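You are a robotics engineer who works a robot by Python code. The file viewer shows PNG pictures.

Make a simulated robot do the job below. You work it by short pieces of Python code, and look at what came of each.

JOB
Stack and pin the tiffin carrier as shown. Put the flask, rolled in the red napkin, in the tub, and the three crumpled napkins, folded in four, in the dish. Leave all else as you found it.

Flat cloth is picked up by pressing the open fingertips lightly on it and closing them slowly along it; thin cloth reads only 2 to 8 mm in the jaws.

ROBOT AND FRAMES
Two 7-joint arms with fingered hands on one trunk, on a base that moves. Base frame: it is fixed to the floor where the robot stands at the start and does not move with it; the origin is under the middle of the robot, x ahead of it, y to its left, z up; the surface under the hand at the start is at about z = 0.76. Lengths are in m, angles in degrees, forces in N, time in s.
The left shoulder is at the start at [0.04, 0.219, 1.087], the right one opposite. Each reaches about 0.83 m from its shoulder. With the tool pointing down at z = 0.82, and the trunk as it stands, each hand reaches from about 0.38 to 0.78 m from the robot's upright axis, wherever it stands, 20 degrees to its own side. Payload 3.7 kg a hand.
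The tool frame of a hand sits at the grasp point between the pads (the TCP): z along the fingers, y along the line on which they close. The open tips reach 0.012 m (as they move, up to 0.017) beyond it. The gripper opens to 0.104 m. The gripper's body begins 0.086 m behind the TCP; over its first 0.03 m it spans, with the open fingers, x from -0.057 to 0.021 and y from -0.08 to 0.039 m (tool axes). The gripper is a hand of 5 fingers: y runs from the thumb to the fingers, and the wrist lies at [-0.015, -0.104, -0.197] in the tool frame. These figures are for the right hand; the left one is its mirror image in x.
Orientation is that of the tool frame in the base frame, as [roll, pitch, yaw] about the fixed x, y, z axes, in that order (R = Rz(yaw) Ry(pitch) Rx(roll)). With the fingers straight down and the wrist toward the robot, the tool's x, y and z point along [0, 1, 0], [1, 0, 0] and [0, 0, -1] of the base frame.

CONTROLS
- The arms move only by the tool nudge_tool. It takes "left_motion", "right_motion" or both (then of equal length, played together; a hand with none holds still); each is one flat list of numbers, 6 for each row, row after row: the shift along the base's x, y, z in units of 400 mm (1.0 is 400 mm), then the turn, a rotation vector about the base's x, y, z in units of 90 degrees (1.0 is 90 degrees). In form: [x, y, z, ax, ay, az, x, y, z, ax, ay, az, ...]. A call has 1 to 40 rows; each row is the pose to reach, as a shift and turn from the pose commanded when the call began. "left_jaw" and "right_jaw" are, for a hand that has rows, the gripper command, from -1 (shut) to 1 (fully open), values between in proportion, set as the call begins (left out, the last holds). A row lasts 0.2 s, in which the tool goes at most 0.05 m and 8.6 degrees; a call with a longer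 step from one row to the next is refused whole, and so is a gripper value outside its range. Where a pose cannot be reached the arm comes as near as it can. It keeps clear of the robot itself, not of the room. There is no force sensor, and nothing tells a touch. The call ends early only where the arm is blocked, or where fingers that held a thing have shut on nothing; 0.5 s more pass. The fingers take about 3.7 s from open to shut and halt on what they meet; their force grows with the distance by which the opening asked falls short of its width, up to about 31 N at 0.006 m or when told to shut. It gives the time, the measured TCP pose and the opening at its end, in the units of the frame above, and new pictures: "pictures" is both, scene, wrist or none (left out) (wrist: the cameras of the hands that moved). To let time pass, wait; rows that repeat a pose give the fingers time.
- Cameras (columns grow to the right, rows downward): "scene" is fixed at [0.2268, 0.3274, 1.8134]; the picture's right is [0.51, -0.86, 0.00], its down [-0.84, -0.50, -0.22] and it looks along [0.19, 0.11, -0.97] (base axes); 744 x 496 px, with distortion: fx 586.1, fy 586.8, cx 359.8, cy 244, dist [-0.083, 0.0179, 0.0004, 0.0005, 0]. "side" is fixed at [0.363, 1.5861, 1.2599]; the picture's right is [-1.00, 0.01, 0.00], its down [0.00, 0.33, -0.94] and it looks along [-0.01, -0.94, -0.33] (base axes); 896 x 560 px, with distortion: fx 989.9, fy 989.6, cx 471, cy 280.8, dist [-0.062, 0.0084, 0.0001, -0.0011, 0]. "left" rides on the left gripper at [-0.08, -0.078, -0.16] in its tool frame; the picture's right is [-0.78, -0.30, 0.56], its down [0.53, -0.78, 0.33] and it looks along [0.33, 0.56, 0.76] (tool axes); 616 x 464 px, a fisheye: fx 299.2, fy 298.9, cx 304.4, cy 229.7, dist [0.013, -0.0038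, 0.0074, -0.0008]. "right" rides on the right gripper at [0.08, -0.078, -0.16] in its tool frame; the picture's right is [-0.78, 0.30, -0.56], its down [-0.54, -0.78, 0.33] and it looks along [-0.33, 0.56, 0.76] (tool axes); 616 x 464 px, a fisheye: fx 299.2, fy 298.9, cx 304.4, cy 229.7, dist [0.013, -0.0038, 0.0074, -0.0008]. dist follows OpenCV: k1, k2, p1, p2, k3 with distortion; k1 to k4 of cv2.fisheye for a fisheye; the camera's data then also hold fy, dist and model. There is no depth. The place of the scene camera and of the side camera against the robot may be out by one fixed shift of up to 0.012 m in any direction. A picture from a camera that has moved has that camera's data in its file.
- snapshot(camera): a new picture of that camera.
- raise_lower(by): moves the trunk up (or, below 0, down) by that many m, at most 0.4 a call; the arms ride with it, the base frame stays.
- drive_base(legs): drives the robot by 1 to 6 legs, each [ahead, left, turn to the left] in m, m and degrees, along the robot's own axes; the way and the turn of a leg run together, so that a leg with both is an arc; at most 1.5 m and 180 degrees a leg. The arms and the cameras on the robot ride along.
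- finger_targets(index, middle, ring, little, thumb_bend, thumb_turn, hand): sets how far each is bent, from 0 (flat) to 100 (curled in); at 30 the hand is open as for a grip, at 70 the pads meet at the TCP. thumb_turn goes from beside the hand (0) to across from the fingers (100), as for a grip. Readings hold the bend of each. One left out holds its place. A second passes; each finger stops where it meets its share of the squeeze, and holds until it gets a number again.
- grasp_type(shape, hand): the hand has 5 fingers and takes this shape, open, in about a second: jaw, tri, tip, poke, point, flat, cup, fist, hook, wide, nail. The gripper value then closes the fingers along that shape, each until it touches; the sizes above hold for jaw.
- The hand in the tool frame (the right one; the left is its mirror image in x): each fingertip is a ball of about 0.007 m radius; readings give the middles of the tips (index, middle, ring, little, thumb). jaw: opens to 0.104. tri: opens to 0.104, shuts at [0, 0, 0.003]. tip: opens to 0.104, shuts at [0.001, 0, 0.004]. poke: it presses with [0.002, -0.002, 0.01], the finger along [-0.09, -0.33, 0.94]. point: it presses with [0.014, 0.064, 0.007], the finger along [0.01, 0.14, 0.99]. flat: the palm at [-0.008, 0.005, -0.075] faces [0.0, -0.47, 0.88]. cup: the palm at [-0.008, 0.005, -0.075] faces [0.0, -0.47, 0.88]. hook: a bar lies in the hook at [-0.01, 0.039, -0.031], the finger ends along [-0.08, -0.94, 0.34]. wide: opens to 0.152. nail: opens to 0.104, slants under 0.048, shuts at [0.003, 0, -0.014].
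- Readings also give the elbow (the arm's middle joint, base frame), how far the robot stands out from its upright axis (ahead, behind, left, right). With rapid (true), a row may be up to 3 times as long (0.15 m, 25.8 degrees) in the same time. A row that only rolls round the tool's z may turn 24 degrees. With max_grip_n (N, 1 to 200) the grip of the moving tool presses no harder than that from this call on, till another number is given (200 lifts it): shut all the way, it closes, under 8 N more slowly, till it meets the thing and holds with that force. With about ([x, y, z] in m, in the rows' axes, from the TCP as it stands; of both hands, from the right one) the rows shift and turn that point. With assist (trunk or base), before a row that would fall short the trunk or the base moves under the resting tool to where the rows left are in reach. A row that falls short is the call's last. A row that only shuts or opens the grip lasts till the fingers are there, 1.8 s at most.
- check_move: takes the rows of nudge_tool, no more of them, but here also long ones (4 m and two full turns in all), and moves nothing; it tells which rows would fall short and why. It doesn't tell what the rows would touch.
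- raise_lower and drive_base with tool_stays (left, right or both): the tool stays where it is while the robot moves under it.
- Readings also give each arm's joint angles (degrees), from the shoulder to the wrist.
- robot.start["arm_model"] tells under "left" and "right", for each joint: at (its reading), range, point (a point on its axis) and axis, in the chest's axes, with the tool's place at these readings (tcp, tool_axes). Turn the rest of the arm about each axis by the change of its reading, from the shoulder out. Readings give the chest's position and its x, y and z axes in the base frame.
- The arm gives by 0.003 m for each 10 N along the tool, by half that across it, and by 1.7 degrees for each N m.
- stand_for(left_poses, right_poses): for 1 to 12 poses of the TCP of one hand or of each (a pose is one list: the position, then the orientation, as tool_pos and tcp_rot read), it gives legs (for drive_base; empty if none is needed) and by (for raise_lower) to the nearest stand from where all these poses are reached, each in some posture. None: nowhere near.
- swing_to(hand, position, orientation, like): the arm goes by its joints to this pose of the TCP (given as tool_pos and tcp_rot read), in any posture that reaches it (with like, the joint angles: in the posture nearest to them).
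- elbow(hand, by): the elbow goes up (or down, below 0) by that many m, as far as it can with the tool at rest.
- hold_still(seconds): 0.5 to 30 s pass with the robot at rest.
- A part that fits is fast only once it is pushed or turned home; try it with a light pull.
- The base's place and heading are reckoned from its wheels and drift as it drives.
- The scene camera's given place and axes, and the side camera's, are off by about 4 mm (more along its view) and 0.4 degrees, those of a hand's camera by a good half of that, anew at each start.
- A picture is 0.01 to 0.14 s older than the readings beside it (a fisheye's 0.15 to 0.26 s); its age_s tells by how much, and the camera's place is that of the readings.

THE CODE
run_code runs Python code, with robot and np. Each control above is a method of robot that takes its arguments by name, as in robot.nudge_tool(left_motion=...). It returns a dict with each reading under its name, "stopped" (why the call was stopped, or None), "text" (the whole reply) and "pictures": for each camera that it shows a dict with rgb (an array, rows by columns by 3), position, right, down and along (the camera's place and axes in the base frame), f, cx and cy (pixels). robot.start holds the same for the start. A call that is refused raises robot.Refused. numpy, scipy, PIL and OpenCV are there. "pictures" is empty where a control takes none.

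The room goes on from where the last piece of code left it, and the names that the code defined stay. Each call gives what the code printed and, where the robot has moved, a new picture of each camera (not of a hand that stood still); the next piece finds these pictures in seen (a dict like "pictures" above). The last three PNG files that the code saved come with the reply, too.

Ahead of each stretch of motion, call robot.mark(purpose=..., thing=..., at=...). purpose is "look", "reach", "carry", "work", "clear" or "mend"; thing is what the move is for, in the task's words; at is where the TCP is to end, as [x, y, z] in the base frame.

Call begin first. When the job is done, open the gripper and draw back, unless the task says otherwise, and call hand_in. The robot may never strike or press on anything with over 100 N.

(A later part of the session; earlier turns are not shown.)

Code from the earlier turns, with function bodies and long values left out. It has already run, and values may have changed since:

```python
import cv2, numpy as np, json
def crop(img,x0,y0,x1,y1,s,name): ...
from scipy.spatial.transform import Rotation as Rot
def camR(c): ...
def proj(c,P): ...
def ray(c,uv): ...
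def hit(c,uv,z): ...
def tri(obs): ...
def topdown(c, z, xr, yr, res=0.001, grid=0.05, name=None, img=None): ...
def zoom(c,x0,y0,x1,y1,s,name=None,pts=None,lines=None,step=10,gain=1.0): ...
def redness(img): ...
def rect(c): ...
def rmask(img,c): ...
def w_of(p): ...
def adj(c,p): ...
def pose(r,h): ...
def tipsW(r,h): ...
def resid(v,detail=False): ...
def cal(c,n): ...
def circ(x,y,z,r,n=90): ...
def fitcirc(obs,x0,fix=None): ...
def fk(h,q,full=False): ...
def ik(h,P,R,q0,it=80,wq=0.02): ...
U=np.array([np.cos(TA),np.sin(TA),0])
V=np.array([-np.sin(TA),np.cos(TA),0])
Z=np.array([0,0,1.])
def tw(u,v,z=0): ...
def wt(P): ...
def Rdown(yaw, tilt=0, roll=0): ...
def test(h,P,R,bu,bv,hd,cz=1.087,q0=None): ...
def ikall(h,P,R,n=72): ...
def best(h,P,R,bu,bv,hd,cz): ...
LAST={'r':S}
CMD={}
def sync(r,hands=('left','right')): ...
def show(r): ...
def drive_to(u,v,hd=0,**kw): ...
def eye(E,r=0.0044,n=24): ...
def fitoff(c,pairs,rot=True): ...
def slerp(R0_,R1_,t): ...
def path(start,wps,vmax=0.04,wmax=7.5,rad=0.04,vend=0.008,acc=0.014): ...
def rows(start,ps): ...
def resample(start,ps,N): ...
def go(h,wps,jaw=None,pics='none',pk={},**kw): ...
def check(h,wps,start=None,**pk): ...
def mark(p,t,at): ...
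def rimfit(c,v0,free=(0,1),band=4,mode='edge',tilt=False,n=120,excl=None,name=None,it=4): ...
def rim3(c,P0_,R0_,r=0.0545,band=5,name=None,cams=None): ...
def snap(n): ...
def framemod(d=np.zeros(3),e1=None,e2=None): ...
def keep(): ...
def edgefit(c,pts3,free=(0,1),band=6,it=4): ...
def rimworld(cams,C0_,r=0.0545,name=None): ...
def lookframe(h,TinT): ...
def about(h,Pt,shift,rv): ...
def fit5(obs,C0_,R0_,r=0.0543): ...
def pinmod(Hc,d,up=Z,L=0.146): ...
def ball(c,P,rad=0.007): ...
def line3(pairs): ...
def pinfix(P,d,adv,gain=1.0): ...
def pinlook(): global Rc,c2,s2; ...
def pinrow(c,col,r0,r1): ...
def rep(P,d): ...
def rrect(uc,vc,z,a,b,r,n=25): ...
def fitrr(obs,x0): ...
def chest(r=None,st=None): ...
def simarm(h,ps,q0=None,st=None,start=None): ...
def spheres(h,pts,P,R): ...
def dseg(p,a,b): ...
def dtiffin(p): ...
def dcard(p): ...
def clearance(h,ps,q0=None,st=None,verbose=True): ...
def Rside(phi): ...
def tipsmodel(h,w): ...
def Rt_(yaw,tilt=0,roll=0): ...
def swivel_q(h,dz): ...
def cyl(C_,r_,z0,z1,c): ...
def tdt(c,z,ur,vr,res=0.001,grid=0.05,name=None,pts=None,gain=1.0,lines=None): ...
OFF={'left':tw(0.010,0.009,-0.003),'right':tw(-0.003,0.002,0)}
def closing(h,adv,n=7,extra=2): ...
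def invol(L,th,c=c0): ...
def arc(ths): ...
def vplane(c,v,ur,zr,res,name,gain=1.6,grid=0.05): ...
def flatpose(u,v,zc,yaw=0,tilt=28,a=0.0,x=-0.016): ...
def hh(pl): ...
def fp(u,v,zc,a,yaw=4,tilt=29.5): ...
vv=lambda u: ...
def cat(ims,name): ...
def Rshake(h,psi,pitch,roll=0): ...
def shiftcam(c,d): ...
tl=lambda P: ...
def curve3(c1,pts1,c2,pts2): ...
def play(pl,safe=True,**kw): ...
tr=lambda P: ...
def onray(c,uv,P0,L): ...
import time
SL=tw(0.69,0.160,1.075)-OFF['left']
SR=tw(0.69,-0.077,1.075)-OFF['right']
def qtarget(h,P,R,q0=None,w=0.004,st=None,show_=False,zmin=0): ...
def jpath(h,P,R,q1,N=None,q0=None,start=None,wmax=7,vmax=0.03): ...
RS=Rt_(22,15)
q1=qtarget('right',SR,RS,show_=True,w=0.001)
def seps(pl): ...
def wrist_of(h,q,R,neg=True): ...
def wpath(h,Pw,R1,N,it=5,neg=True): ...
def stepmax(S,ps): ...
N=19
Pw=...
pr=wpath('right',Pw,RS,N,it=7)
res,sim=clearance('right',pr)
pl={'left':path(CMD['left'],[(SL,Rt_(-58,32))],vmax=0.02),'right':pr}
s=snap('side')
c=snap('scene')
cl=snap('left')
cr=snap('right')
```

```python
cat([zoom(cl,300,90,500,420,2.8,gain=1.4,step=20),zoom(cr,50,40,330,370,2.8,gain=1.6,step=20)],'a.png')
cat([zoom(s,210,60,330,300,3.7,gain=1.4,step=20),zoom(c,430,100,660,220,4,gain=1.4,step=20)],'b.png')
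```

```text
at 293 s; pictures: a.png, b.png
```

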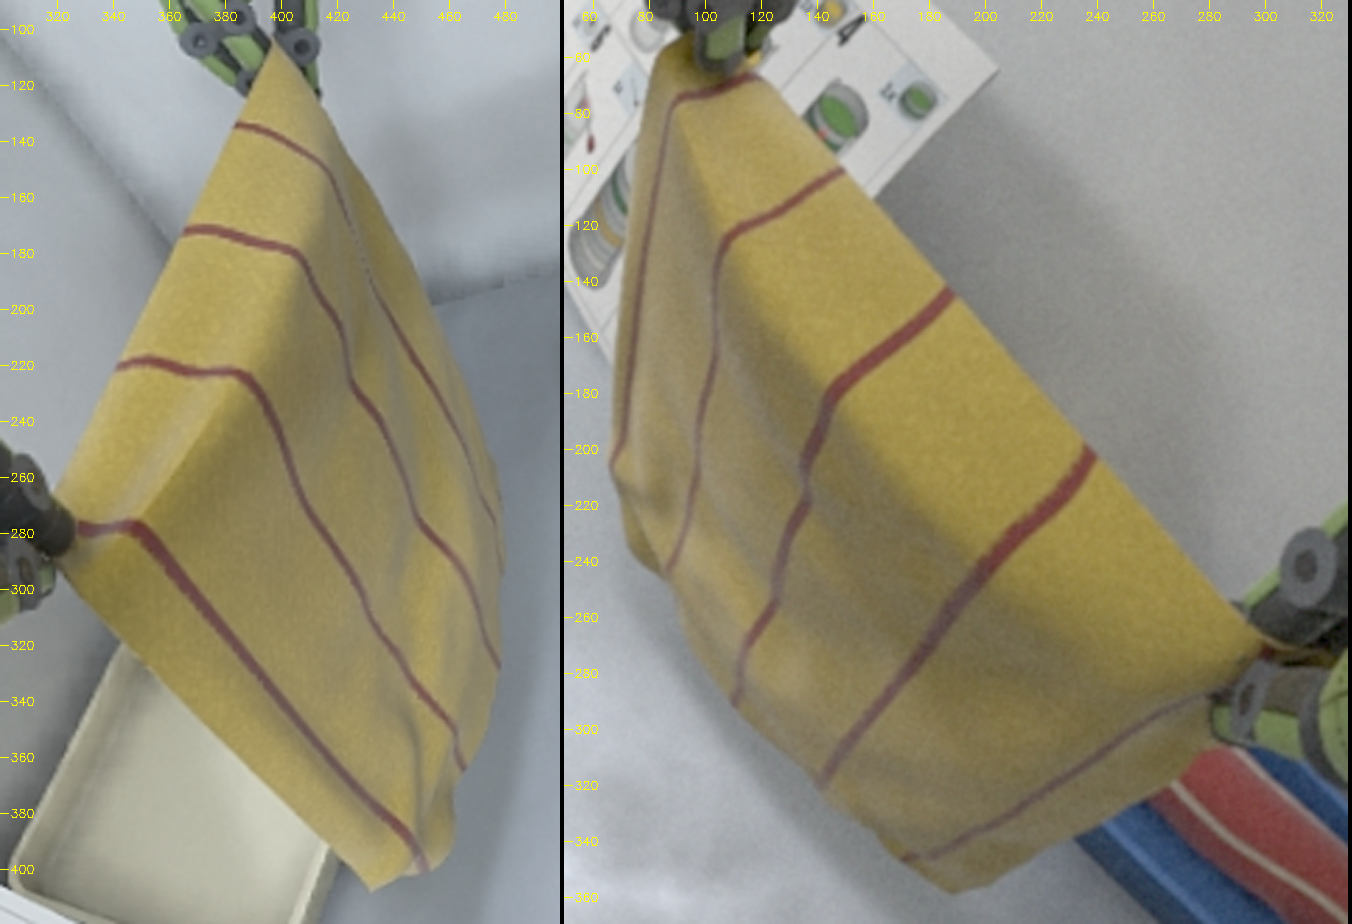

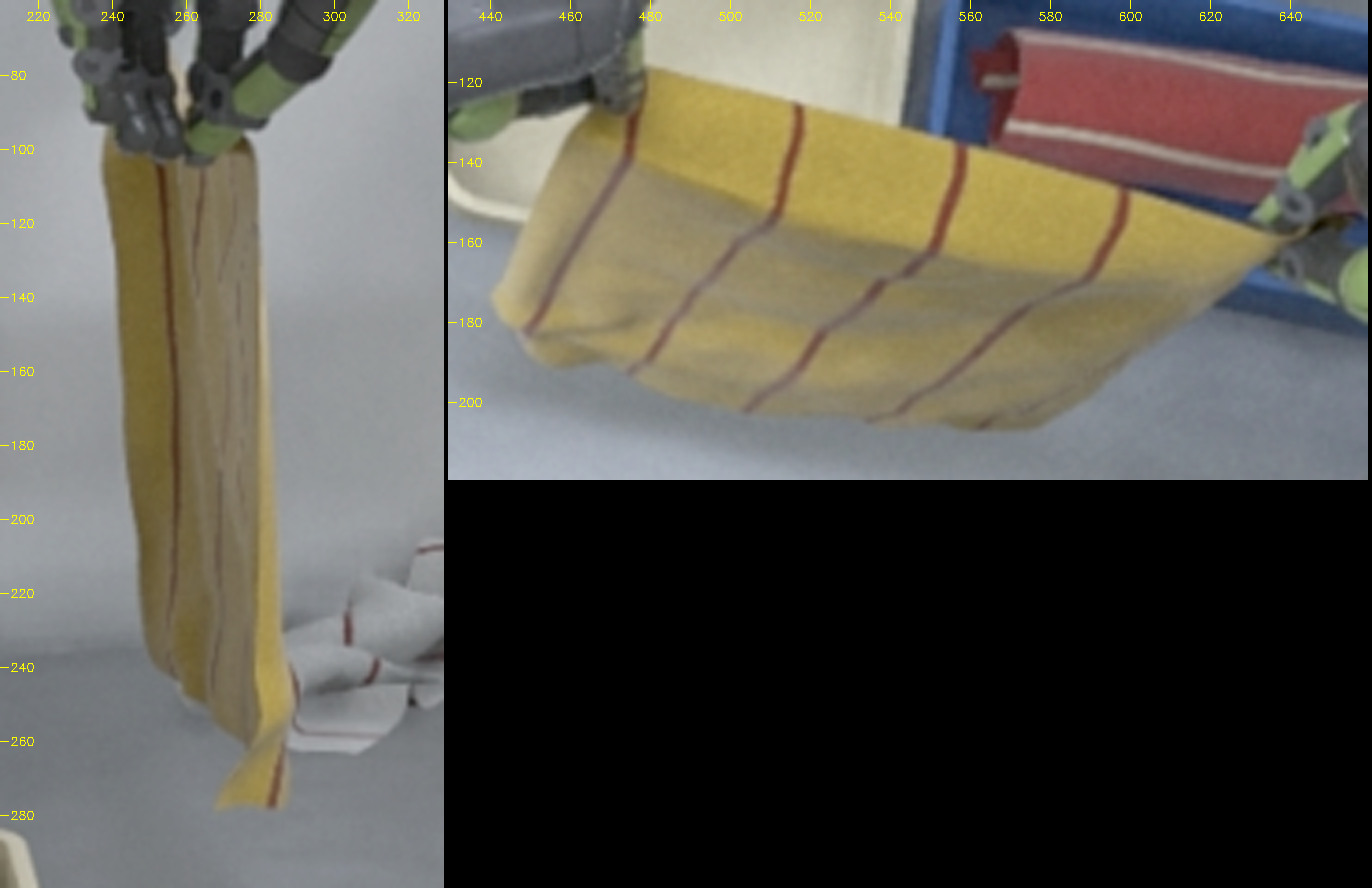

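```python
clw=shiftcam(cl,OFF['left']); crw=shiftcam(cr,OFF['right'])
Bc,e=tri([(s,(268,278)),(clw,(432,407.5))]); print('B',np.round(wt(Bc),3),e)
for a,b in (((472.3,193),(464.5,364)),((503.5,202.5),(477.5,328)),((535,205),(479,293))):
    P,e=tri([(c,a),(clw,b)]); print('bottom',np.round(wt(P),3),e)
for a,b in (((472.3,193),(86,245)),((503.5,202.5),(110.5,292)),((535,205),(142,320)),((562,207),(171,347))):
    P,e=tri([(c,a),(crw,b)]); print('bottom R',np.round(wt(P),3),e)
for a,b in (((517.5,125.5),(150,100)),((558,135.3),(189,143)),((599,146.5),(239,201))):
    P,e=tri([(c,a),(crw,b)]); print('top',np.round(wt(P),3),e)
vl,vr=0.148,-0.092
way=[(0.735,1.005,0.02),(0.725,0.975,0.012),(0.675,0.94,0.012),(0.59,0.858,0.012)]
oL=[Rt_(-56,24),Rt_(-55,20),Rt_(-54,14),Rt_(-52,8)]; oR=[Rt_(20,12),Rt_(20,10),Rt_(18,7),Rt_(16,3)]
pl={'left':path(CMD['left'],[(tw(u,vl,z)-OFF['left'],o,vm,0.015) for (u,z,vm),o in zip(way,oL)]),'right':path(CMD['right'],[(tw(u,vr,z)-OFF['right'],o,vm,0.015) for (u,z,vm),o in zip(way,oR)])}
for h in pl: _=clearance(h,pl[h]); print(len(pl[h]))
print(hh(pl),seps(pl))
```

```text
B [0.7   0.164 0.842] [array([2.3, 1.1]), array([-2.3, -1.4])]
bottom [0.672 0.11  0.845] [array([-0.1,  1.3]), array([-1.8, -0.1])]
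bottom [0.673 0.05  0.825] [array([-0.3,  1.5]), array([-2. , -0.2])]
bottom [ 0.68  -0.007  0.825] [array([-0.3,  1.8]), array([-2.2, -0.1])]
bottom R [0.675 0.111 0.851] [array([ 0.3, -1.3]), array([-1.4,  1.1])]
bottom R [0.677 0.049 0.823] [array([-0.,  0.]), array([ 0., -0.])]
bottom R [ 0.683 -0.006  0.829] [array([ 0.1, -0.7]), array([-0.7,  0.6])]
bottom R [ 0.692 -0.056  0.822] [array([ 0.1, -0.4]), array([-0.4,  0.3])]
top [0.699 0.095 1.078] [array([-0.7,  1. ]), array([ 2. , -0.5])]
top [0.693 0.04  1.084] [array([-0.7,  0.8]), array([ 2. , -0.4])]
top [ 0.687 -0.016  1.089] [array([-0.9,  0.7]), array([ 2.4, -0.2])]
left clear {'tiffin': (0.116, 'wrist', 22), 'wall': (0.468, 'knuckle', 22), 'card': (0.133, 'knuckle', 6), 'table': (0.153, 'knuckle', 22)} ikerr 0.000 end q [90, -3, -122, 89, 38, -26, 71] elbow [0.46 0.5  1.2 ]
23
right clear {'tiffin': (0.349, 'cam', 22), 'wall': (0.017, 'elbow', 22), 'card': (0.319, 'knuckle', 7), 'table': (0.148, 'knuckle', 22)} ikerr 0.000 end q [81, 94, -114, 115, 44, -25, 44] elbow [ 0.27 -0.27  1.2 ]
23
(0.176, 'tips', 'tips', 0) [0.238 0.238 0.239 0.24  0.24  0.24  0.24  0.24  0.24  0.24  0.24  0.24  0.24  0.24  0.24  0.24  0.24  0.24  0.24  0.24  0.24  0.24  0.24 ]
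at 293 s; pictures: none, as the robot has not moved
```

```python
way=[(0.732,1.022,0.02),(0.716,0.998,0.012),(0.668,0.962,0.012),(0.578,0.868,0.013)]
pl={'left':path(CMD['left'],[(tw(u,vl,z)-OFF['left'],o,vm,0.015) for (u,z,vm),o in zip(way,oL)]),'right':path(CMD['right'],[(tw(u,vr,z)-OFF['right'],o,vm,0.015) for (u,z,vm),o in zip(way,oR)])}
mark('work','yellow napkin',pl['right'][-1][0])
r=play(pl)
s=snap('side'); c=snap('scene'); cl=snap('left'); cr=snap('right')
cat([zoom(s,210,160,400,340,4,gain=1.4,step=20),tdt(c,0.762,(0.5,0.8),(-0.16,0.22),0.0005,0.02,gain=1.3)],'a.png')
```

```text
t=298.0 stopped=None base=[0.0525, 0.2905, 28.4] chest z=1.210
  left [0.4961, 0.3202, 0.8729] [171.8, -0.1, 56.4] w=0.0000 jaw q [89, -1, -118, 93, 38, -31, 69] elbow(uvz) [0.46 0.52 1.19]
  right [0.5786, 0.0956, 0.8684] [176.6, -0.3, 124.2] w=0.0000 tri q [83, 98, -115, 118, 46, -26, 40] elbow(uvz) [ 0.25 -0.27  1.2 ]
at 298 s; pictures: scene, right, left, side, a.png
```

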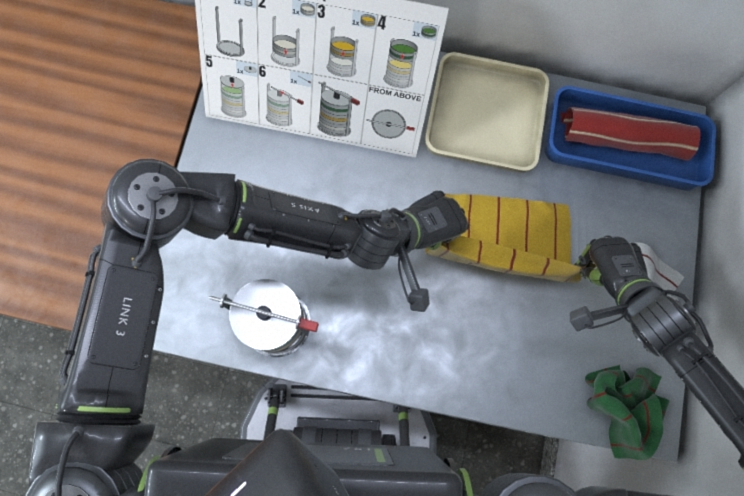

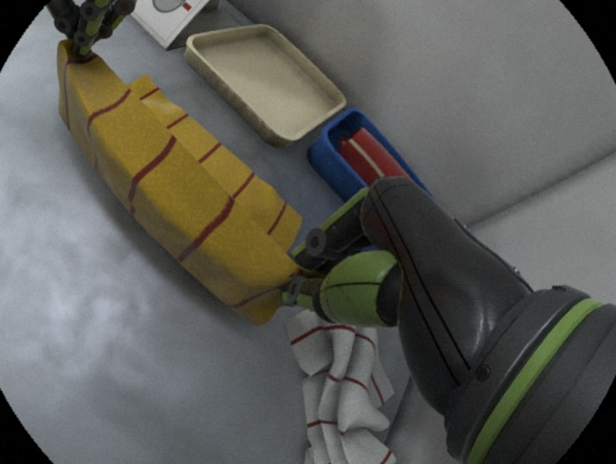

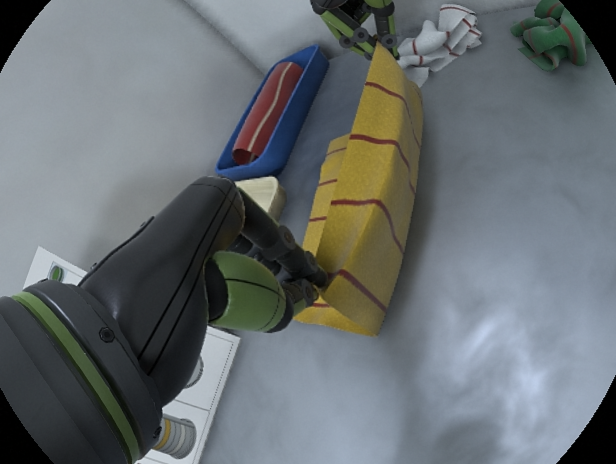

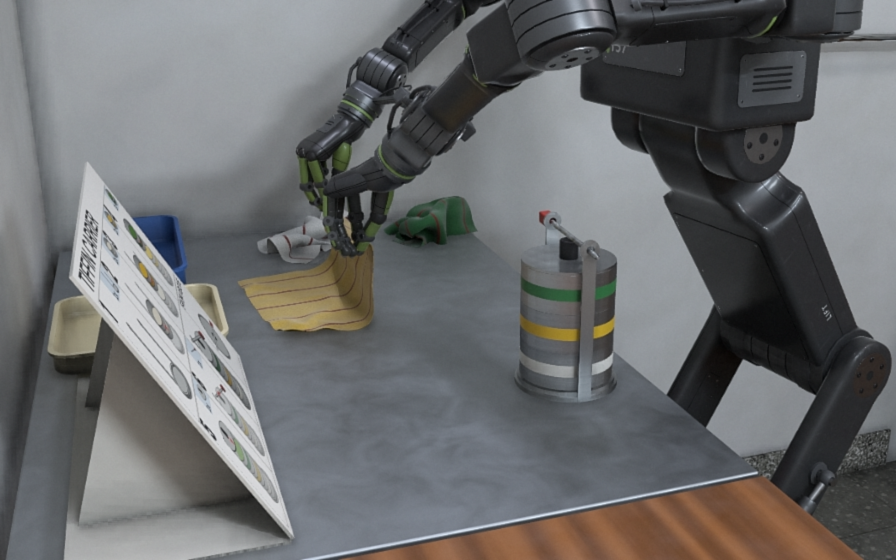

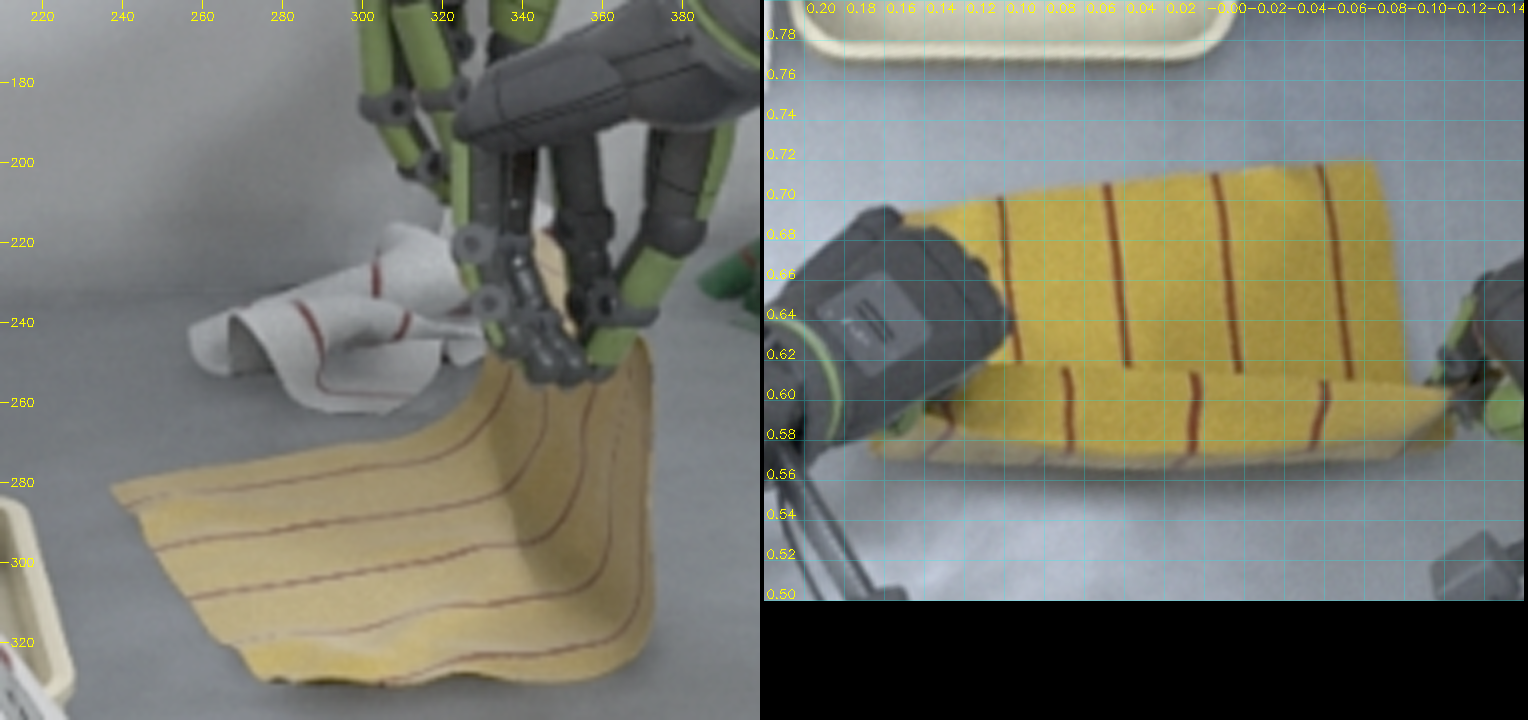

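```python
crw=shiftcam(cr,OFF['right']); clw=shiftcam(cl,OFF['left'])
cat([zoom(cr,115,55,215,155,7,gain=1.6,step=10),zoom(s,255,290,345,345,7,gain=1.3)],'a.png')
cat([tdt(crw,0.762,(0.54,0.76),(-0.12,0.22),0.0005,0.02,gain=1.6),tdt(s,0.762,(0.54,0.76),(-0.12,0.22),0.0005,0.02,gain=1.3)],'b.png')
zoom(cl,270,260,400,350,7,'c.png',gain=1.5)
```

```text
at 298 s; pictures: a.png, b.png, c.png
```

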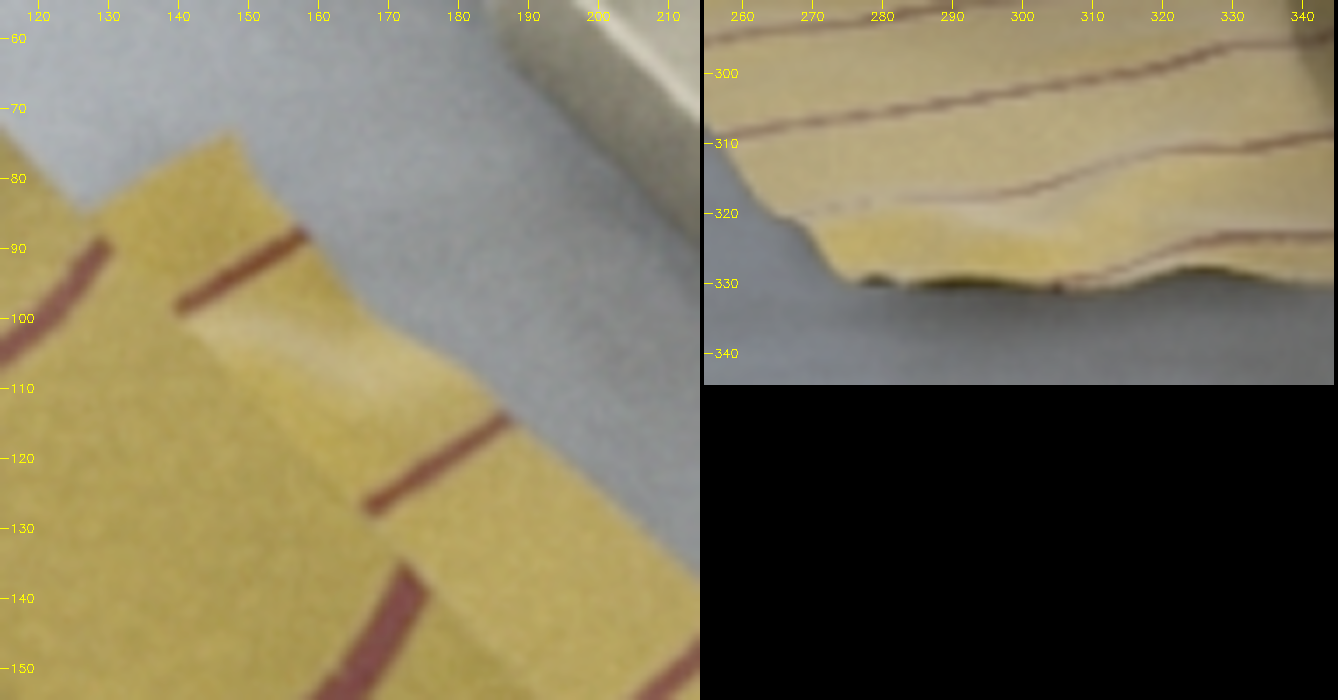

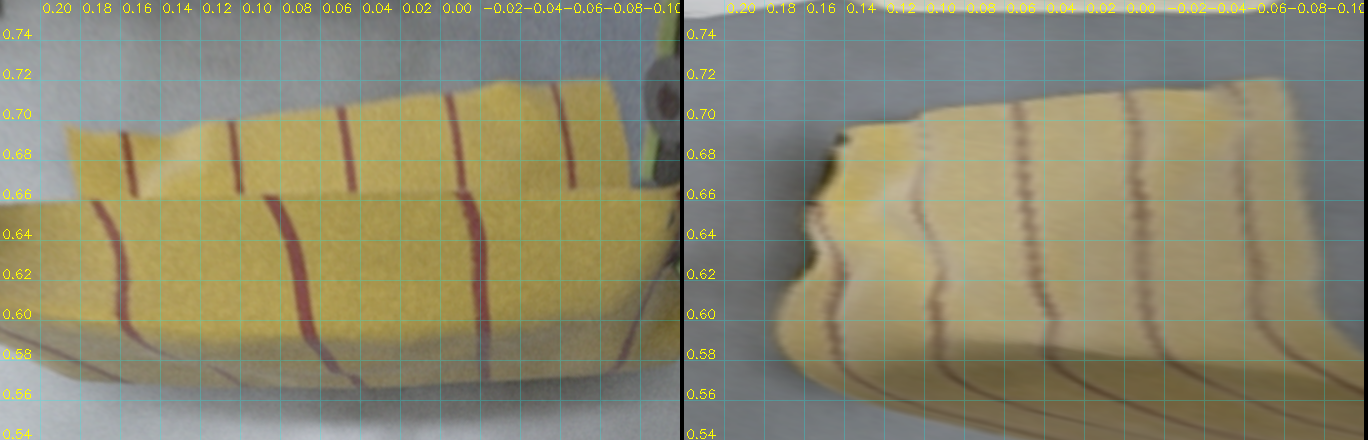

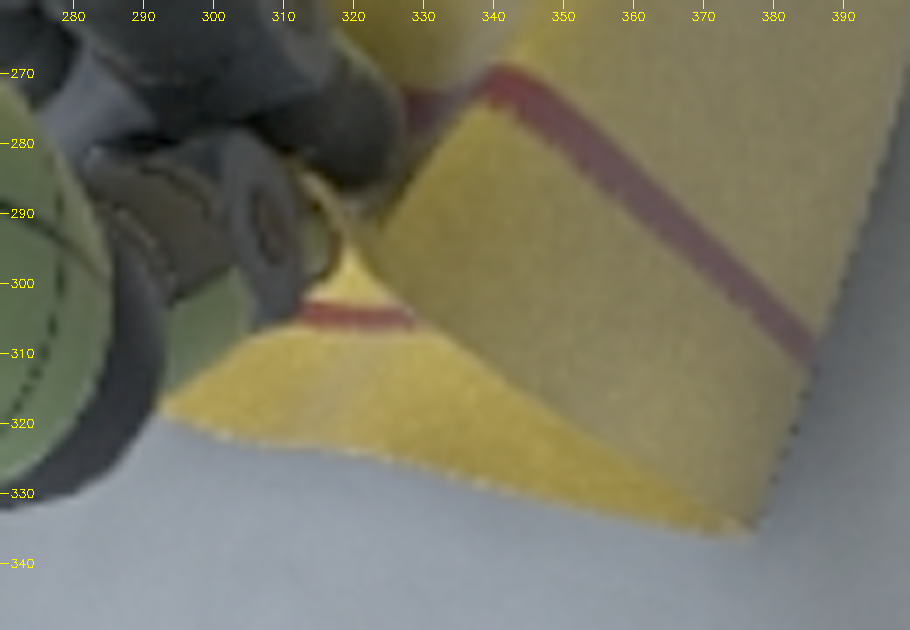

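```python
eL=np.array([0.680,0.166]); eR=np.array([0.697,-0.068]); sL=np.array([0.578,vl]); sR=np.array([0.578,vr])
prof=[(0.35,0.862),(0.72,0.830),(0.96,0.795),(1.0,0.781)]
oL=[Rt_(-53,12),Rt_(-54,16),Rt_(-55,20),Rt_(-55,20)]; oR=[Rt_(16,2),Rt_(16,0),Rt_(16,-2),Rt_(16,-3)]
pl={h:path(CMD[h],[(tw(*(s0+(e0-s0)*t),z)-OFF[h],o,0.012 if z>0.8 else 0.007,0.015) for (t,z),o in zip(prof,oo)],vend=0.004) for h,s0,e0,oo in (('left',sL,eL,oL),('right',sR,eR,oR))}
for h in pl: _=clearance(h,pl[h]); print(len(pl[h]))
print(hh(pl),seps(pl))
mark('work','yellow napkin',pl['right'][-1][0])
r=play(pl)
s=snap('side'); c=snap('scene'); cl=snap('left'); cr=snap('right')
cat([zoom(s,210,200,400,350,4,gain=1.4,step=20),tdt(c,0.765,(0.5,0.8),(-0.16,0.22),0.0005,0.02,gain=1.3)],'a.png')
```

```text
left clear {'tiffin': (0.07, 'fore', 15), 'wall': (0.472, 'knuckle', 0), 'card': (0.071, 'knuckle', 15), 'table': (0.077, 'knuckle', 15)} ikerr 0.000 end q [70, -2, -117, 58, 25, -1, 60] elbow [0.44 0.5  1.09]
16
right clear {'tiffin': (0.349, 'cam', 0), 'wall': (0.016, 'elbow', 0), 'card': (0.26, 'knuckle', 16), 'table': (0.069, 'knuckle', 16)} ikerr 0.000 end q [78, 65, -118, 84, 63, -20, 36] elbow [ 0.41 -0.21  1.17]
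17
(0.17, 'knuckle', 'cam', 16) [0.24  0.239 0.239 0.238 0.238 0.237 0.237 0.236 0.236 0.236 0.236 0.235 0.235 0.235 0.235 0.235 0.235]
t=302.2 stopped=None base=[0.0525, 0.2905, 28.4] chest z=1.209
  left [0.5872, 0.3698, 0.7865] [160.0, -0.1, 53.2] w=0.0000 jaw q [70, -2, -117, 59, 28, -2, 58] elbow(uvz) [0.44 0.51 1.09]
  right [0.6846, 0.1552, 0.7813] [-177.7, -0.4, 124.1] w=0.0000 tri q [80, 66, -120, 85, 62, -18, 38] elbow(uvz) [ 0.4  -0.2   1.17]
at 302 s; pictures: scene, right, left, side, a.png
```

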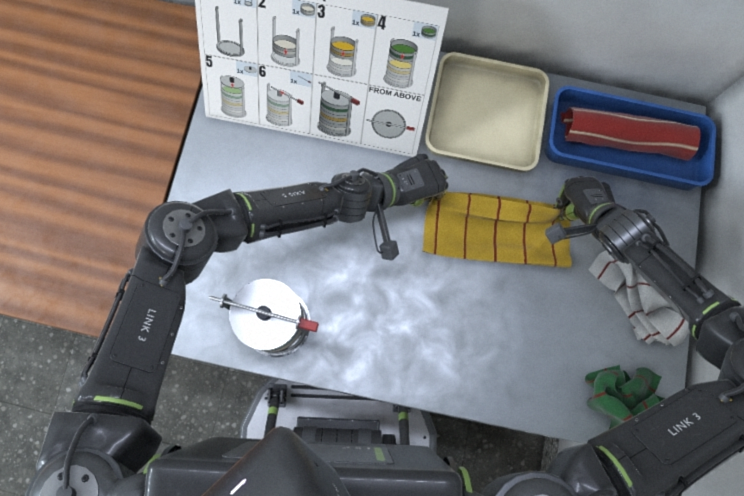

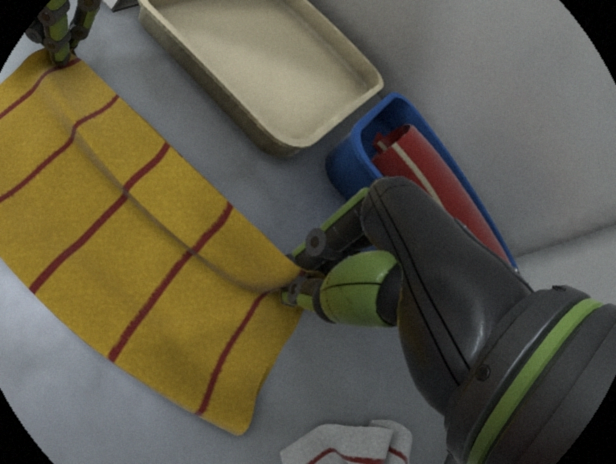

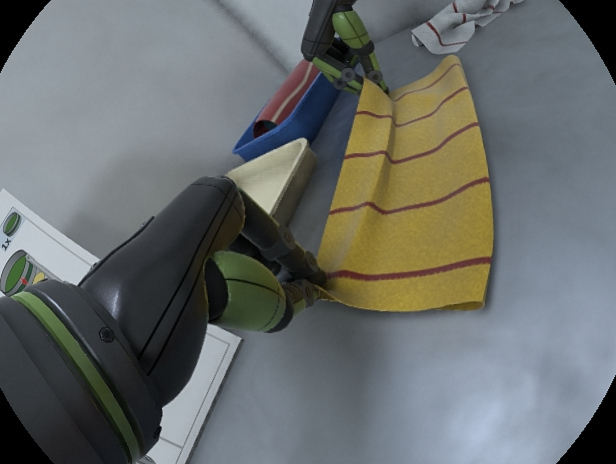

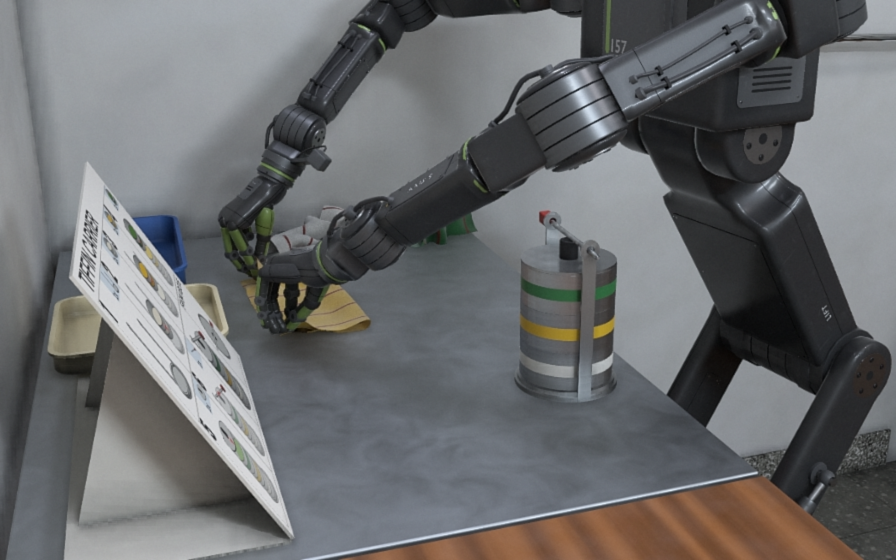

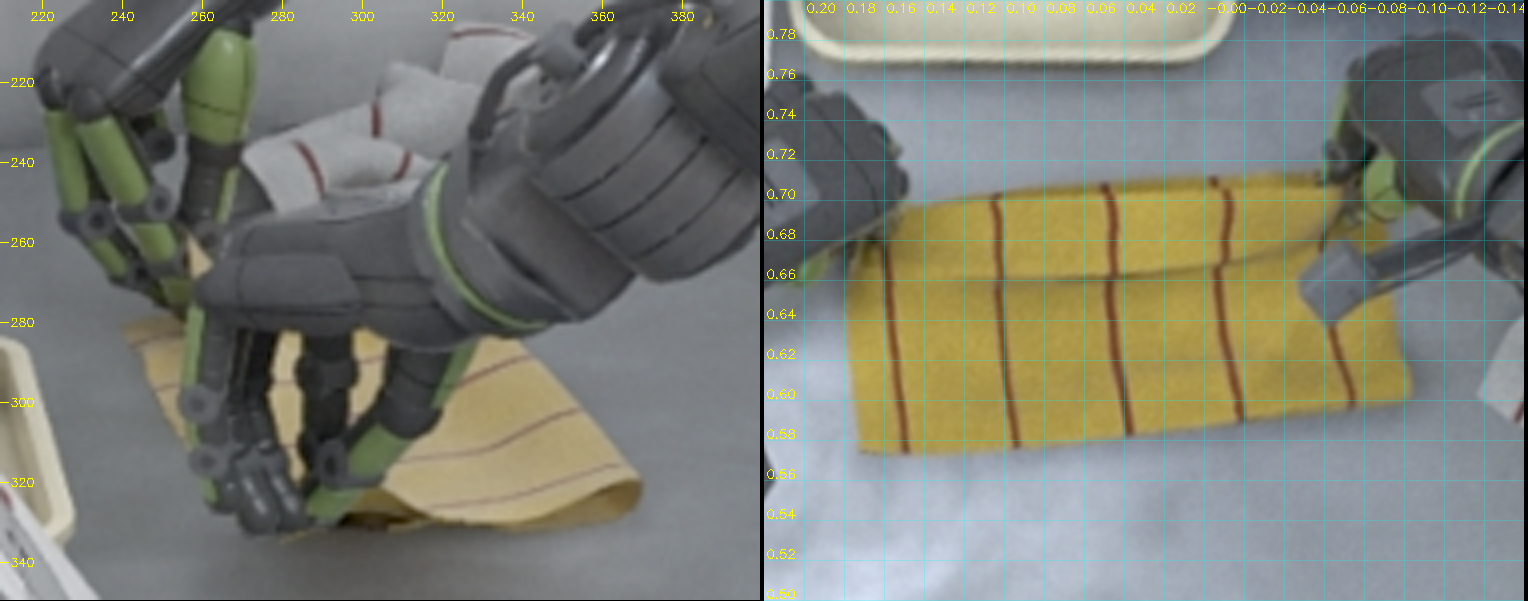

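```python
pl={}
P,R=CMD['right']; a=[(P+U*0.008*k/5+Z*0.002*k/5,R) for k in range(1,6)]
pl['right']=a+path(a[-1],[(P+U*0.012+Z*0.03,None,0.012,0.015),(P+Z*0.075-V*0.03-U*0.01,Rt_(35,0),0.02)])
P,R=CMD['left']; a=[(P+Z*0.004*k/5+V*0.003*k/5,R) for k in range(1,6)]
pl['left']=a+path(a[-1],[(P+Z*0.03+V*0.012,None,0.012,0.015),(P+Z*0.14+V*0.06-U*0.04,Rt_(-50,15),0.03)])
for h in pl: _=clearance(h,pl[h])
mark('clear','yellow napkin',pl['right'][-1][0])
r=play(pl,jaw={'left':0.03/0.052-1,'right':0.03/0.052-1},stretch=False)
s=snap('side'); c=snap('scene'); cl=snap('left'); cr=snap('right')
cat([zoom(s,210,220,400,350,4,gain=1.4,step=20),tdt(c,0.765,(0.52,0.78),(-0.16,0.22),0.0005,0.02,gain=1.3)],'a.png')
```

```text
right clear {'tiffin': (0.367, 'cam', 0), 'wall': (0.048, 'elbow', 10), 'card': (0.259, 'knuckle', 4), 'table': (0.069, 'knuckle', 0)} ikerr 0.000 end q [87, 76, -116, 86, 112, -27, -31] elbow [ 0.37 -0.24  1.19]
left clear {'tiffin': (0.071, 'fore', 0), 'wall': (0.499, 'knuckle', 0), 'card': (0.071, 'knuckle', 0), 'table': (0.078, 'knuckle', 0)} ikerr 0.000 end q [94, 14, -118, 95, 39, -20, 64] elbow [0.44 0.59 1.22]
t=305.2 stopped=None base=[0.0525, 0.2905, 28.4] chest z=1.208
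  left [0.5298, 0.4148, 0.926] [164.9, 0.1, 58.3] w=0.0308 jaw q [96, 13, -119, 96, 38, -19, 67] elbow(uvz) [0.44 0.59 1.23]
  right [0.6846, 0.1238, 0.8557] [179.6, -0.6, 143.1] w=0.0312 tri q [84, 77, -112, 86, 113, -28, -33] elbow(uvz) [ 0.36 -0.23  1.19]
at 305 s; pictures: scene, right, left, side, a.png
```

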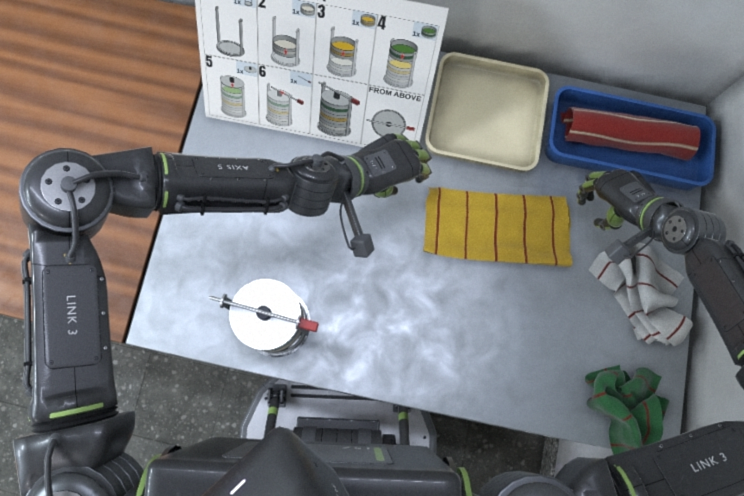

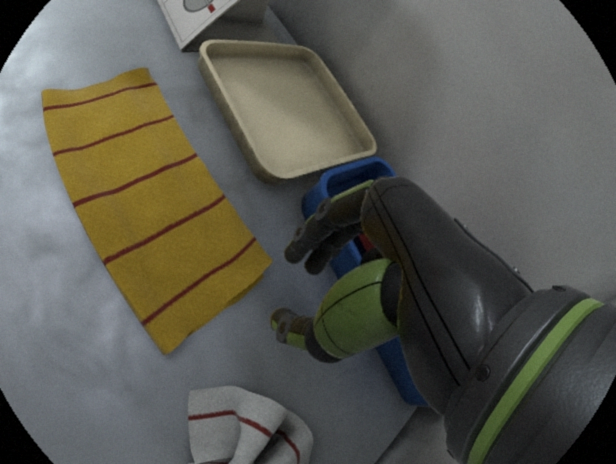

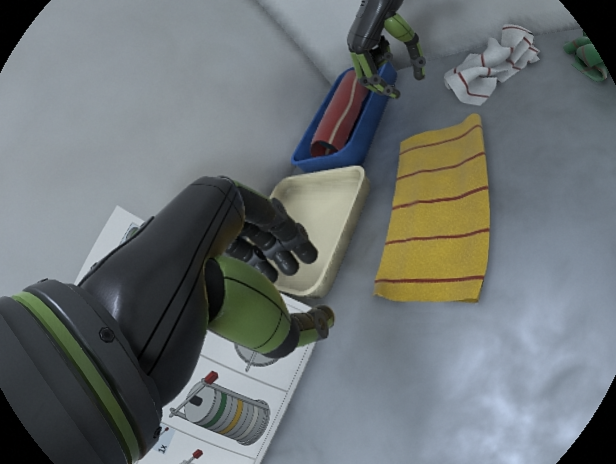

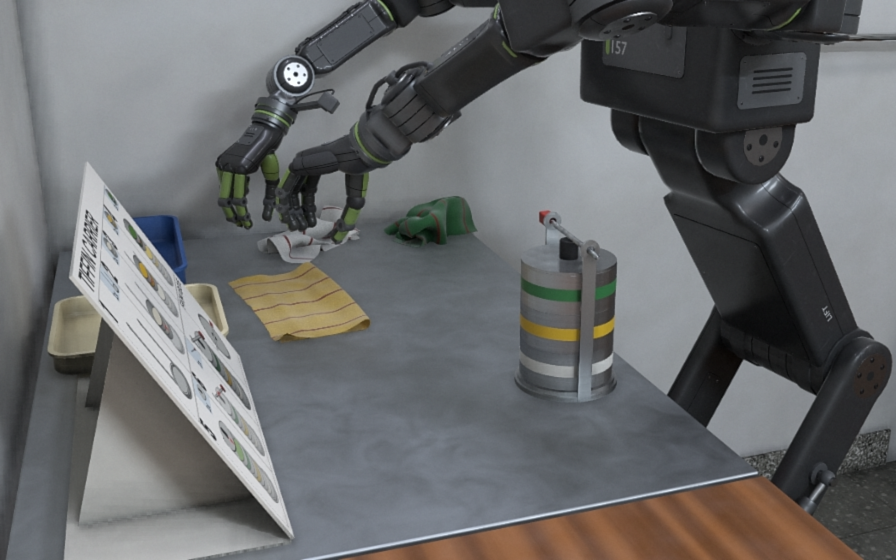

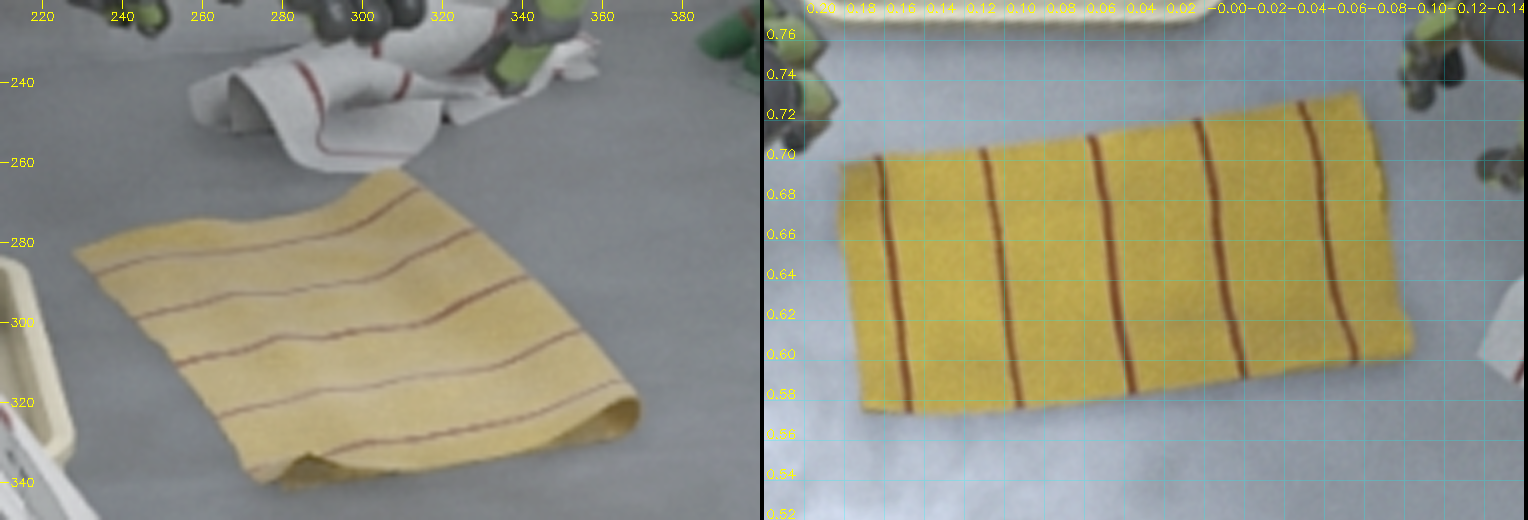

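```python
crw=shiftcam(cr,OFF['right'])
m1=hit(crw,(196,155.5),0.766); m2=hit(crw,(74.5,205.5),0.772); print(wt(m1),wt(m2))
M=tw(0.652,0.047,0); yaw=97; RR=Rt_(yaw,0.8); d=RR[:,1].copy(); d[2]=0
G=M-OFF['right']; G[2]=0.769
p=path(CMD['right'],[(G+Z*0.06-V*0.01,RR,0.025,0.03),(G+Z*0.02,None,0.012,0.005)],vend=0.004)
res,sim=clearance('right',p); print(hh({'right':p}))
mark('reach','yellow napkin',G)
r=play({'right':p},jaw={'right':0.06/0.052-1})
cr=snap('right'); T=[wt(t) for t in tipsW(r,'right')]
tdt(cr,0.766,(0.54,0.76),(-0.12,0.20),0.0004,0.01,'a.png',gain=1.6,pts=[T[0],T[1],T[4]]); print(np.round(T,4))
```

```text
[0.708  0.0525 0.766 ] [0.5795 0.0351 0.772 ]
right clear {'tiffin': (0.344, 'knuckle', 10), 'wall': (0.05, 'elbow', 0), 'card': (0.154, 'knuckle', 12), 'table': (0.078, 'knuckle', 12)} ikerr 0.000 end q [70, 53, -102, 69, 133, -54, -94] elbow [ 0.45 -0.16  1.13]
(0.121, 'tips', 'knuckle', 10)
t=308.2 stopped=None base=[0.0525, 0.2905, 28.4] chest z=1.210
  left [0.5301, 0.4143, 0.926] [164.9, 0.1, 58.2] w=0.0308 jaw q [95, 13, -119, 95, 37, -19, 67] elbow(uvz) [0.44 0.59 1.23]
  right [0.6054, 0.2498, 0.7888] [178.9, -0.5, -155.1] w=0.0597 tri q [69, 54, -101, 69, 133, -54, -95] elbow(uvz) [ 0.45 -0.16  1.13]
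[[0.6398 0.0819 0.7857]
 [0.6574 0.0831 0.7854]
 [0.6796 0.0409 0.8445]
 [0.6901 0.041  0.8503]
 [0.6571 0.0089 0.7855]]
at 308 s; pictures: scene, right, side, a.png
```

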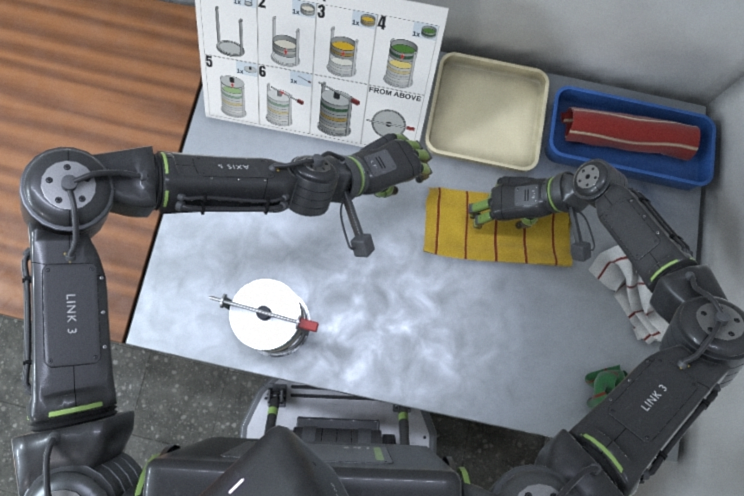

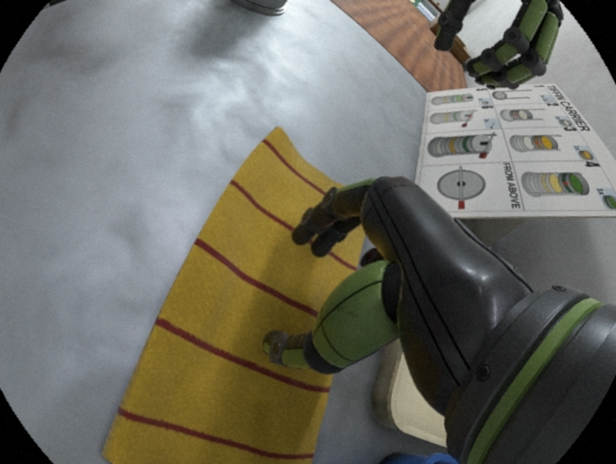

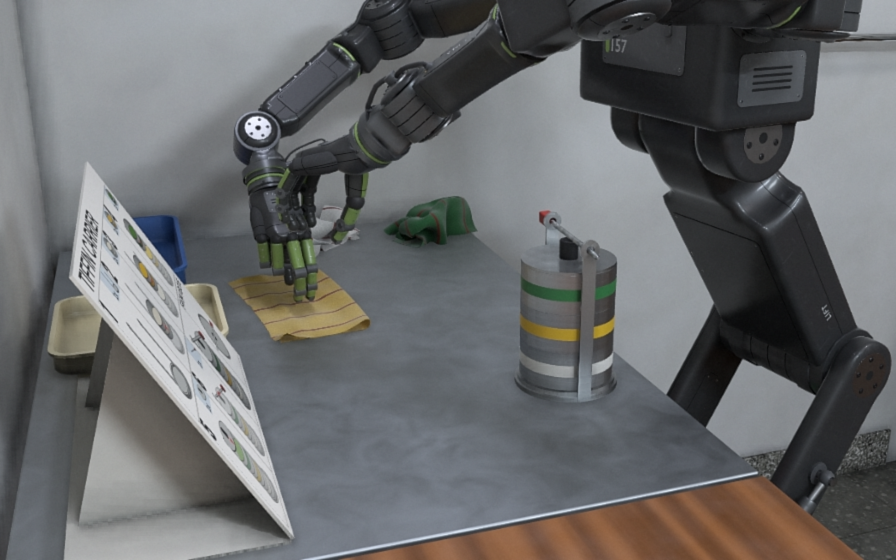

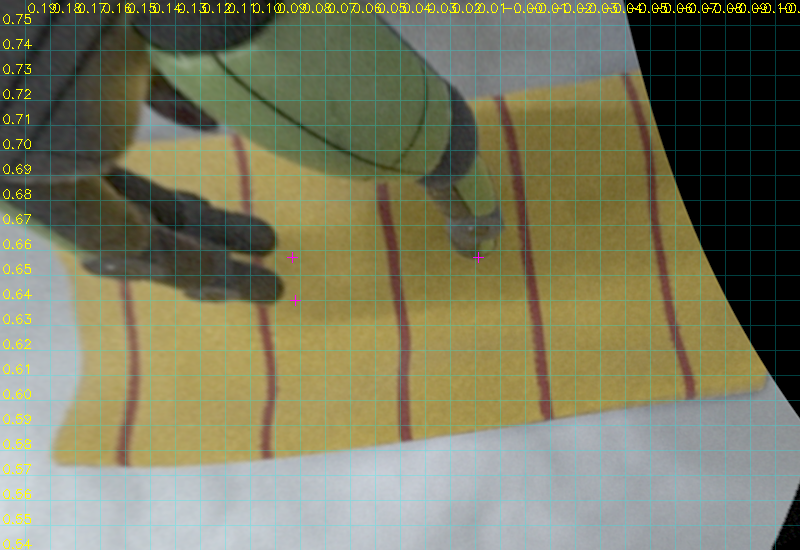

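```python
G=G-V*0.005; G[2]=0.768
r=go('right',[(G+Z*0.008,None,0.008,0.004),(G,None,0.004)],pk=dict(vend=0.002),quiet=True)
print(wt(pose(r,'right')[0])-wt(G),np.round([wt(t) for t in tipsW(r,'right')],4))
r=play({'right':[CMD['right']]*14},jaw={'right':-1},max_grip_n=20,quiet=True)
print(r['right_bend'],r['right_fingertips'],r['right_grip_width'])
s=snap('side'); a=zoom(s,210,230,400,350,3.6,gain=1.4,step=20); cl=snap('left'); a2=zoom(cl,360,90,520,320,3,gain=1.4,step=20)
P,R=CMD['right']; mark('carry','yellow napkin',P+Z*0.04)
r=go('right',[(P+Z*0.04,None,0.007)])
print(r['right_bend'],r['right_fingertips'],r['right_grip_width'])
s=snap('side'); cl=snap('left')
cat([a,zoom(s,210,230,400,350,3.6,gain=1.4,step=20)],'a.png'); cat([a2,zoom(cl,360,90,520,320,3,gain=1.4,step=20)],'b.png')
```

```text
[-0.0018 -0.0009  0.0042] [[0.6409 0.0781 0.7689]
 [0.6585 0.0793 0.7687]
 [0.6804 0.0373 0.828 ]
 [0.6909 0.0374 0.8338]
 [0.6588 0.0036 0.7684]]
[72.0, 73.0, 100.0, 100.0, 59.0, 100.0] [[0.0073, -0.0043, 0.0017], [-0.0088, -0.0038, 0.0016], [-0.0245, -0.0036, -0.0649], [-0.0375, -0.0048, -0.0706], [-0.0007, -0.0186, 0.0025]] 0.0008
t=316.3 stopped=None base=[0.0525, 0.2905, 28.4] chest z=1.210
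  left [0.5301, 0.4143, 0.926] [164.9, 0.1, 58.2] w=0.0308 jaw q [95, 13, -119, 95, 37, -19, 67] elbow(uvz) [0.44 0.59 1.23]
  right [0.6069, 0.2454, 0.8081] [178.9, -0.5, -155.2] w=0.0000 tri q [70, 56, -99, 72, 131, -56, -92] elbow(uvz) [ 0.44 -0.17  1.14]
[72.0, 73.0, 100.0, 100.0, 62.0, 100.0] [[0.0073, -0.0043, 0.0017], [-0.0088, -0.0038, 0.0016], [-0.0245, -0.0036, -0.0649], [-0.0375, -0.0048, -0.0706], [-0.0004, -0.0176, 0.0023]] 0.0
at 317 s; pictures: scene, right, side, a.png, b.png
```

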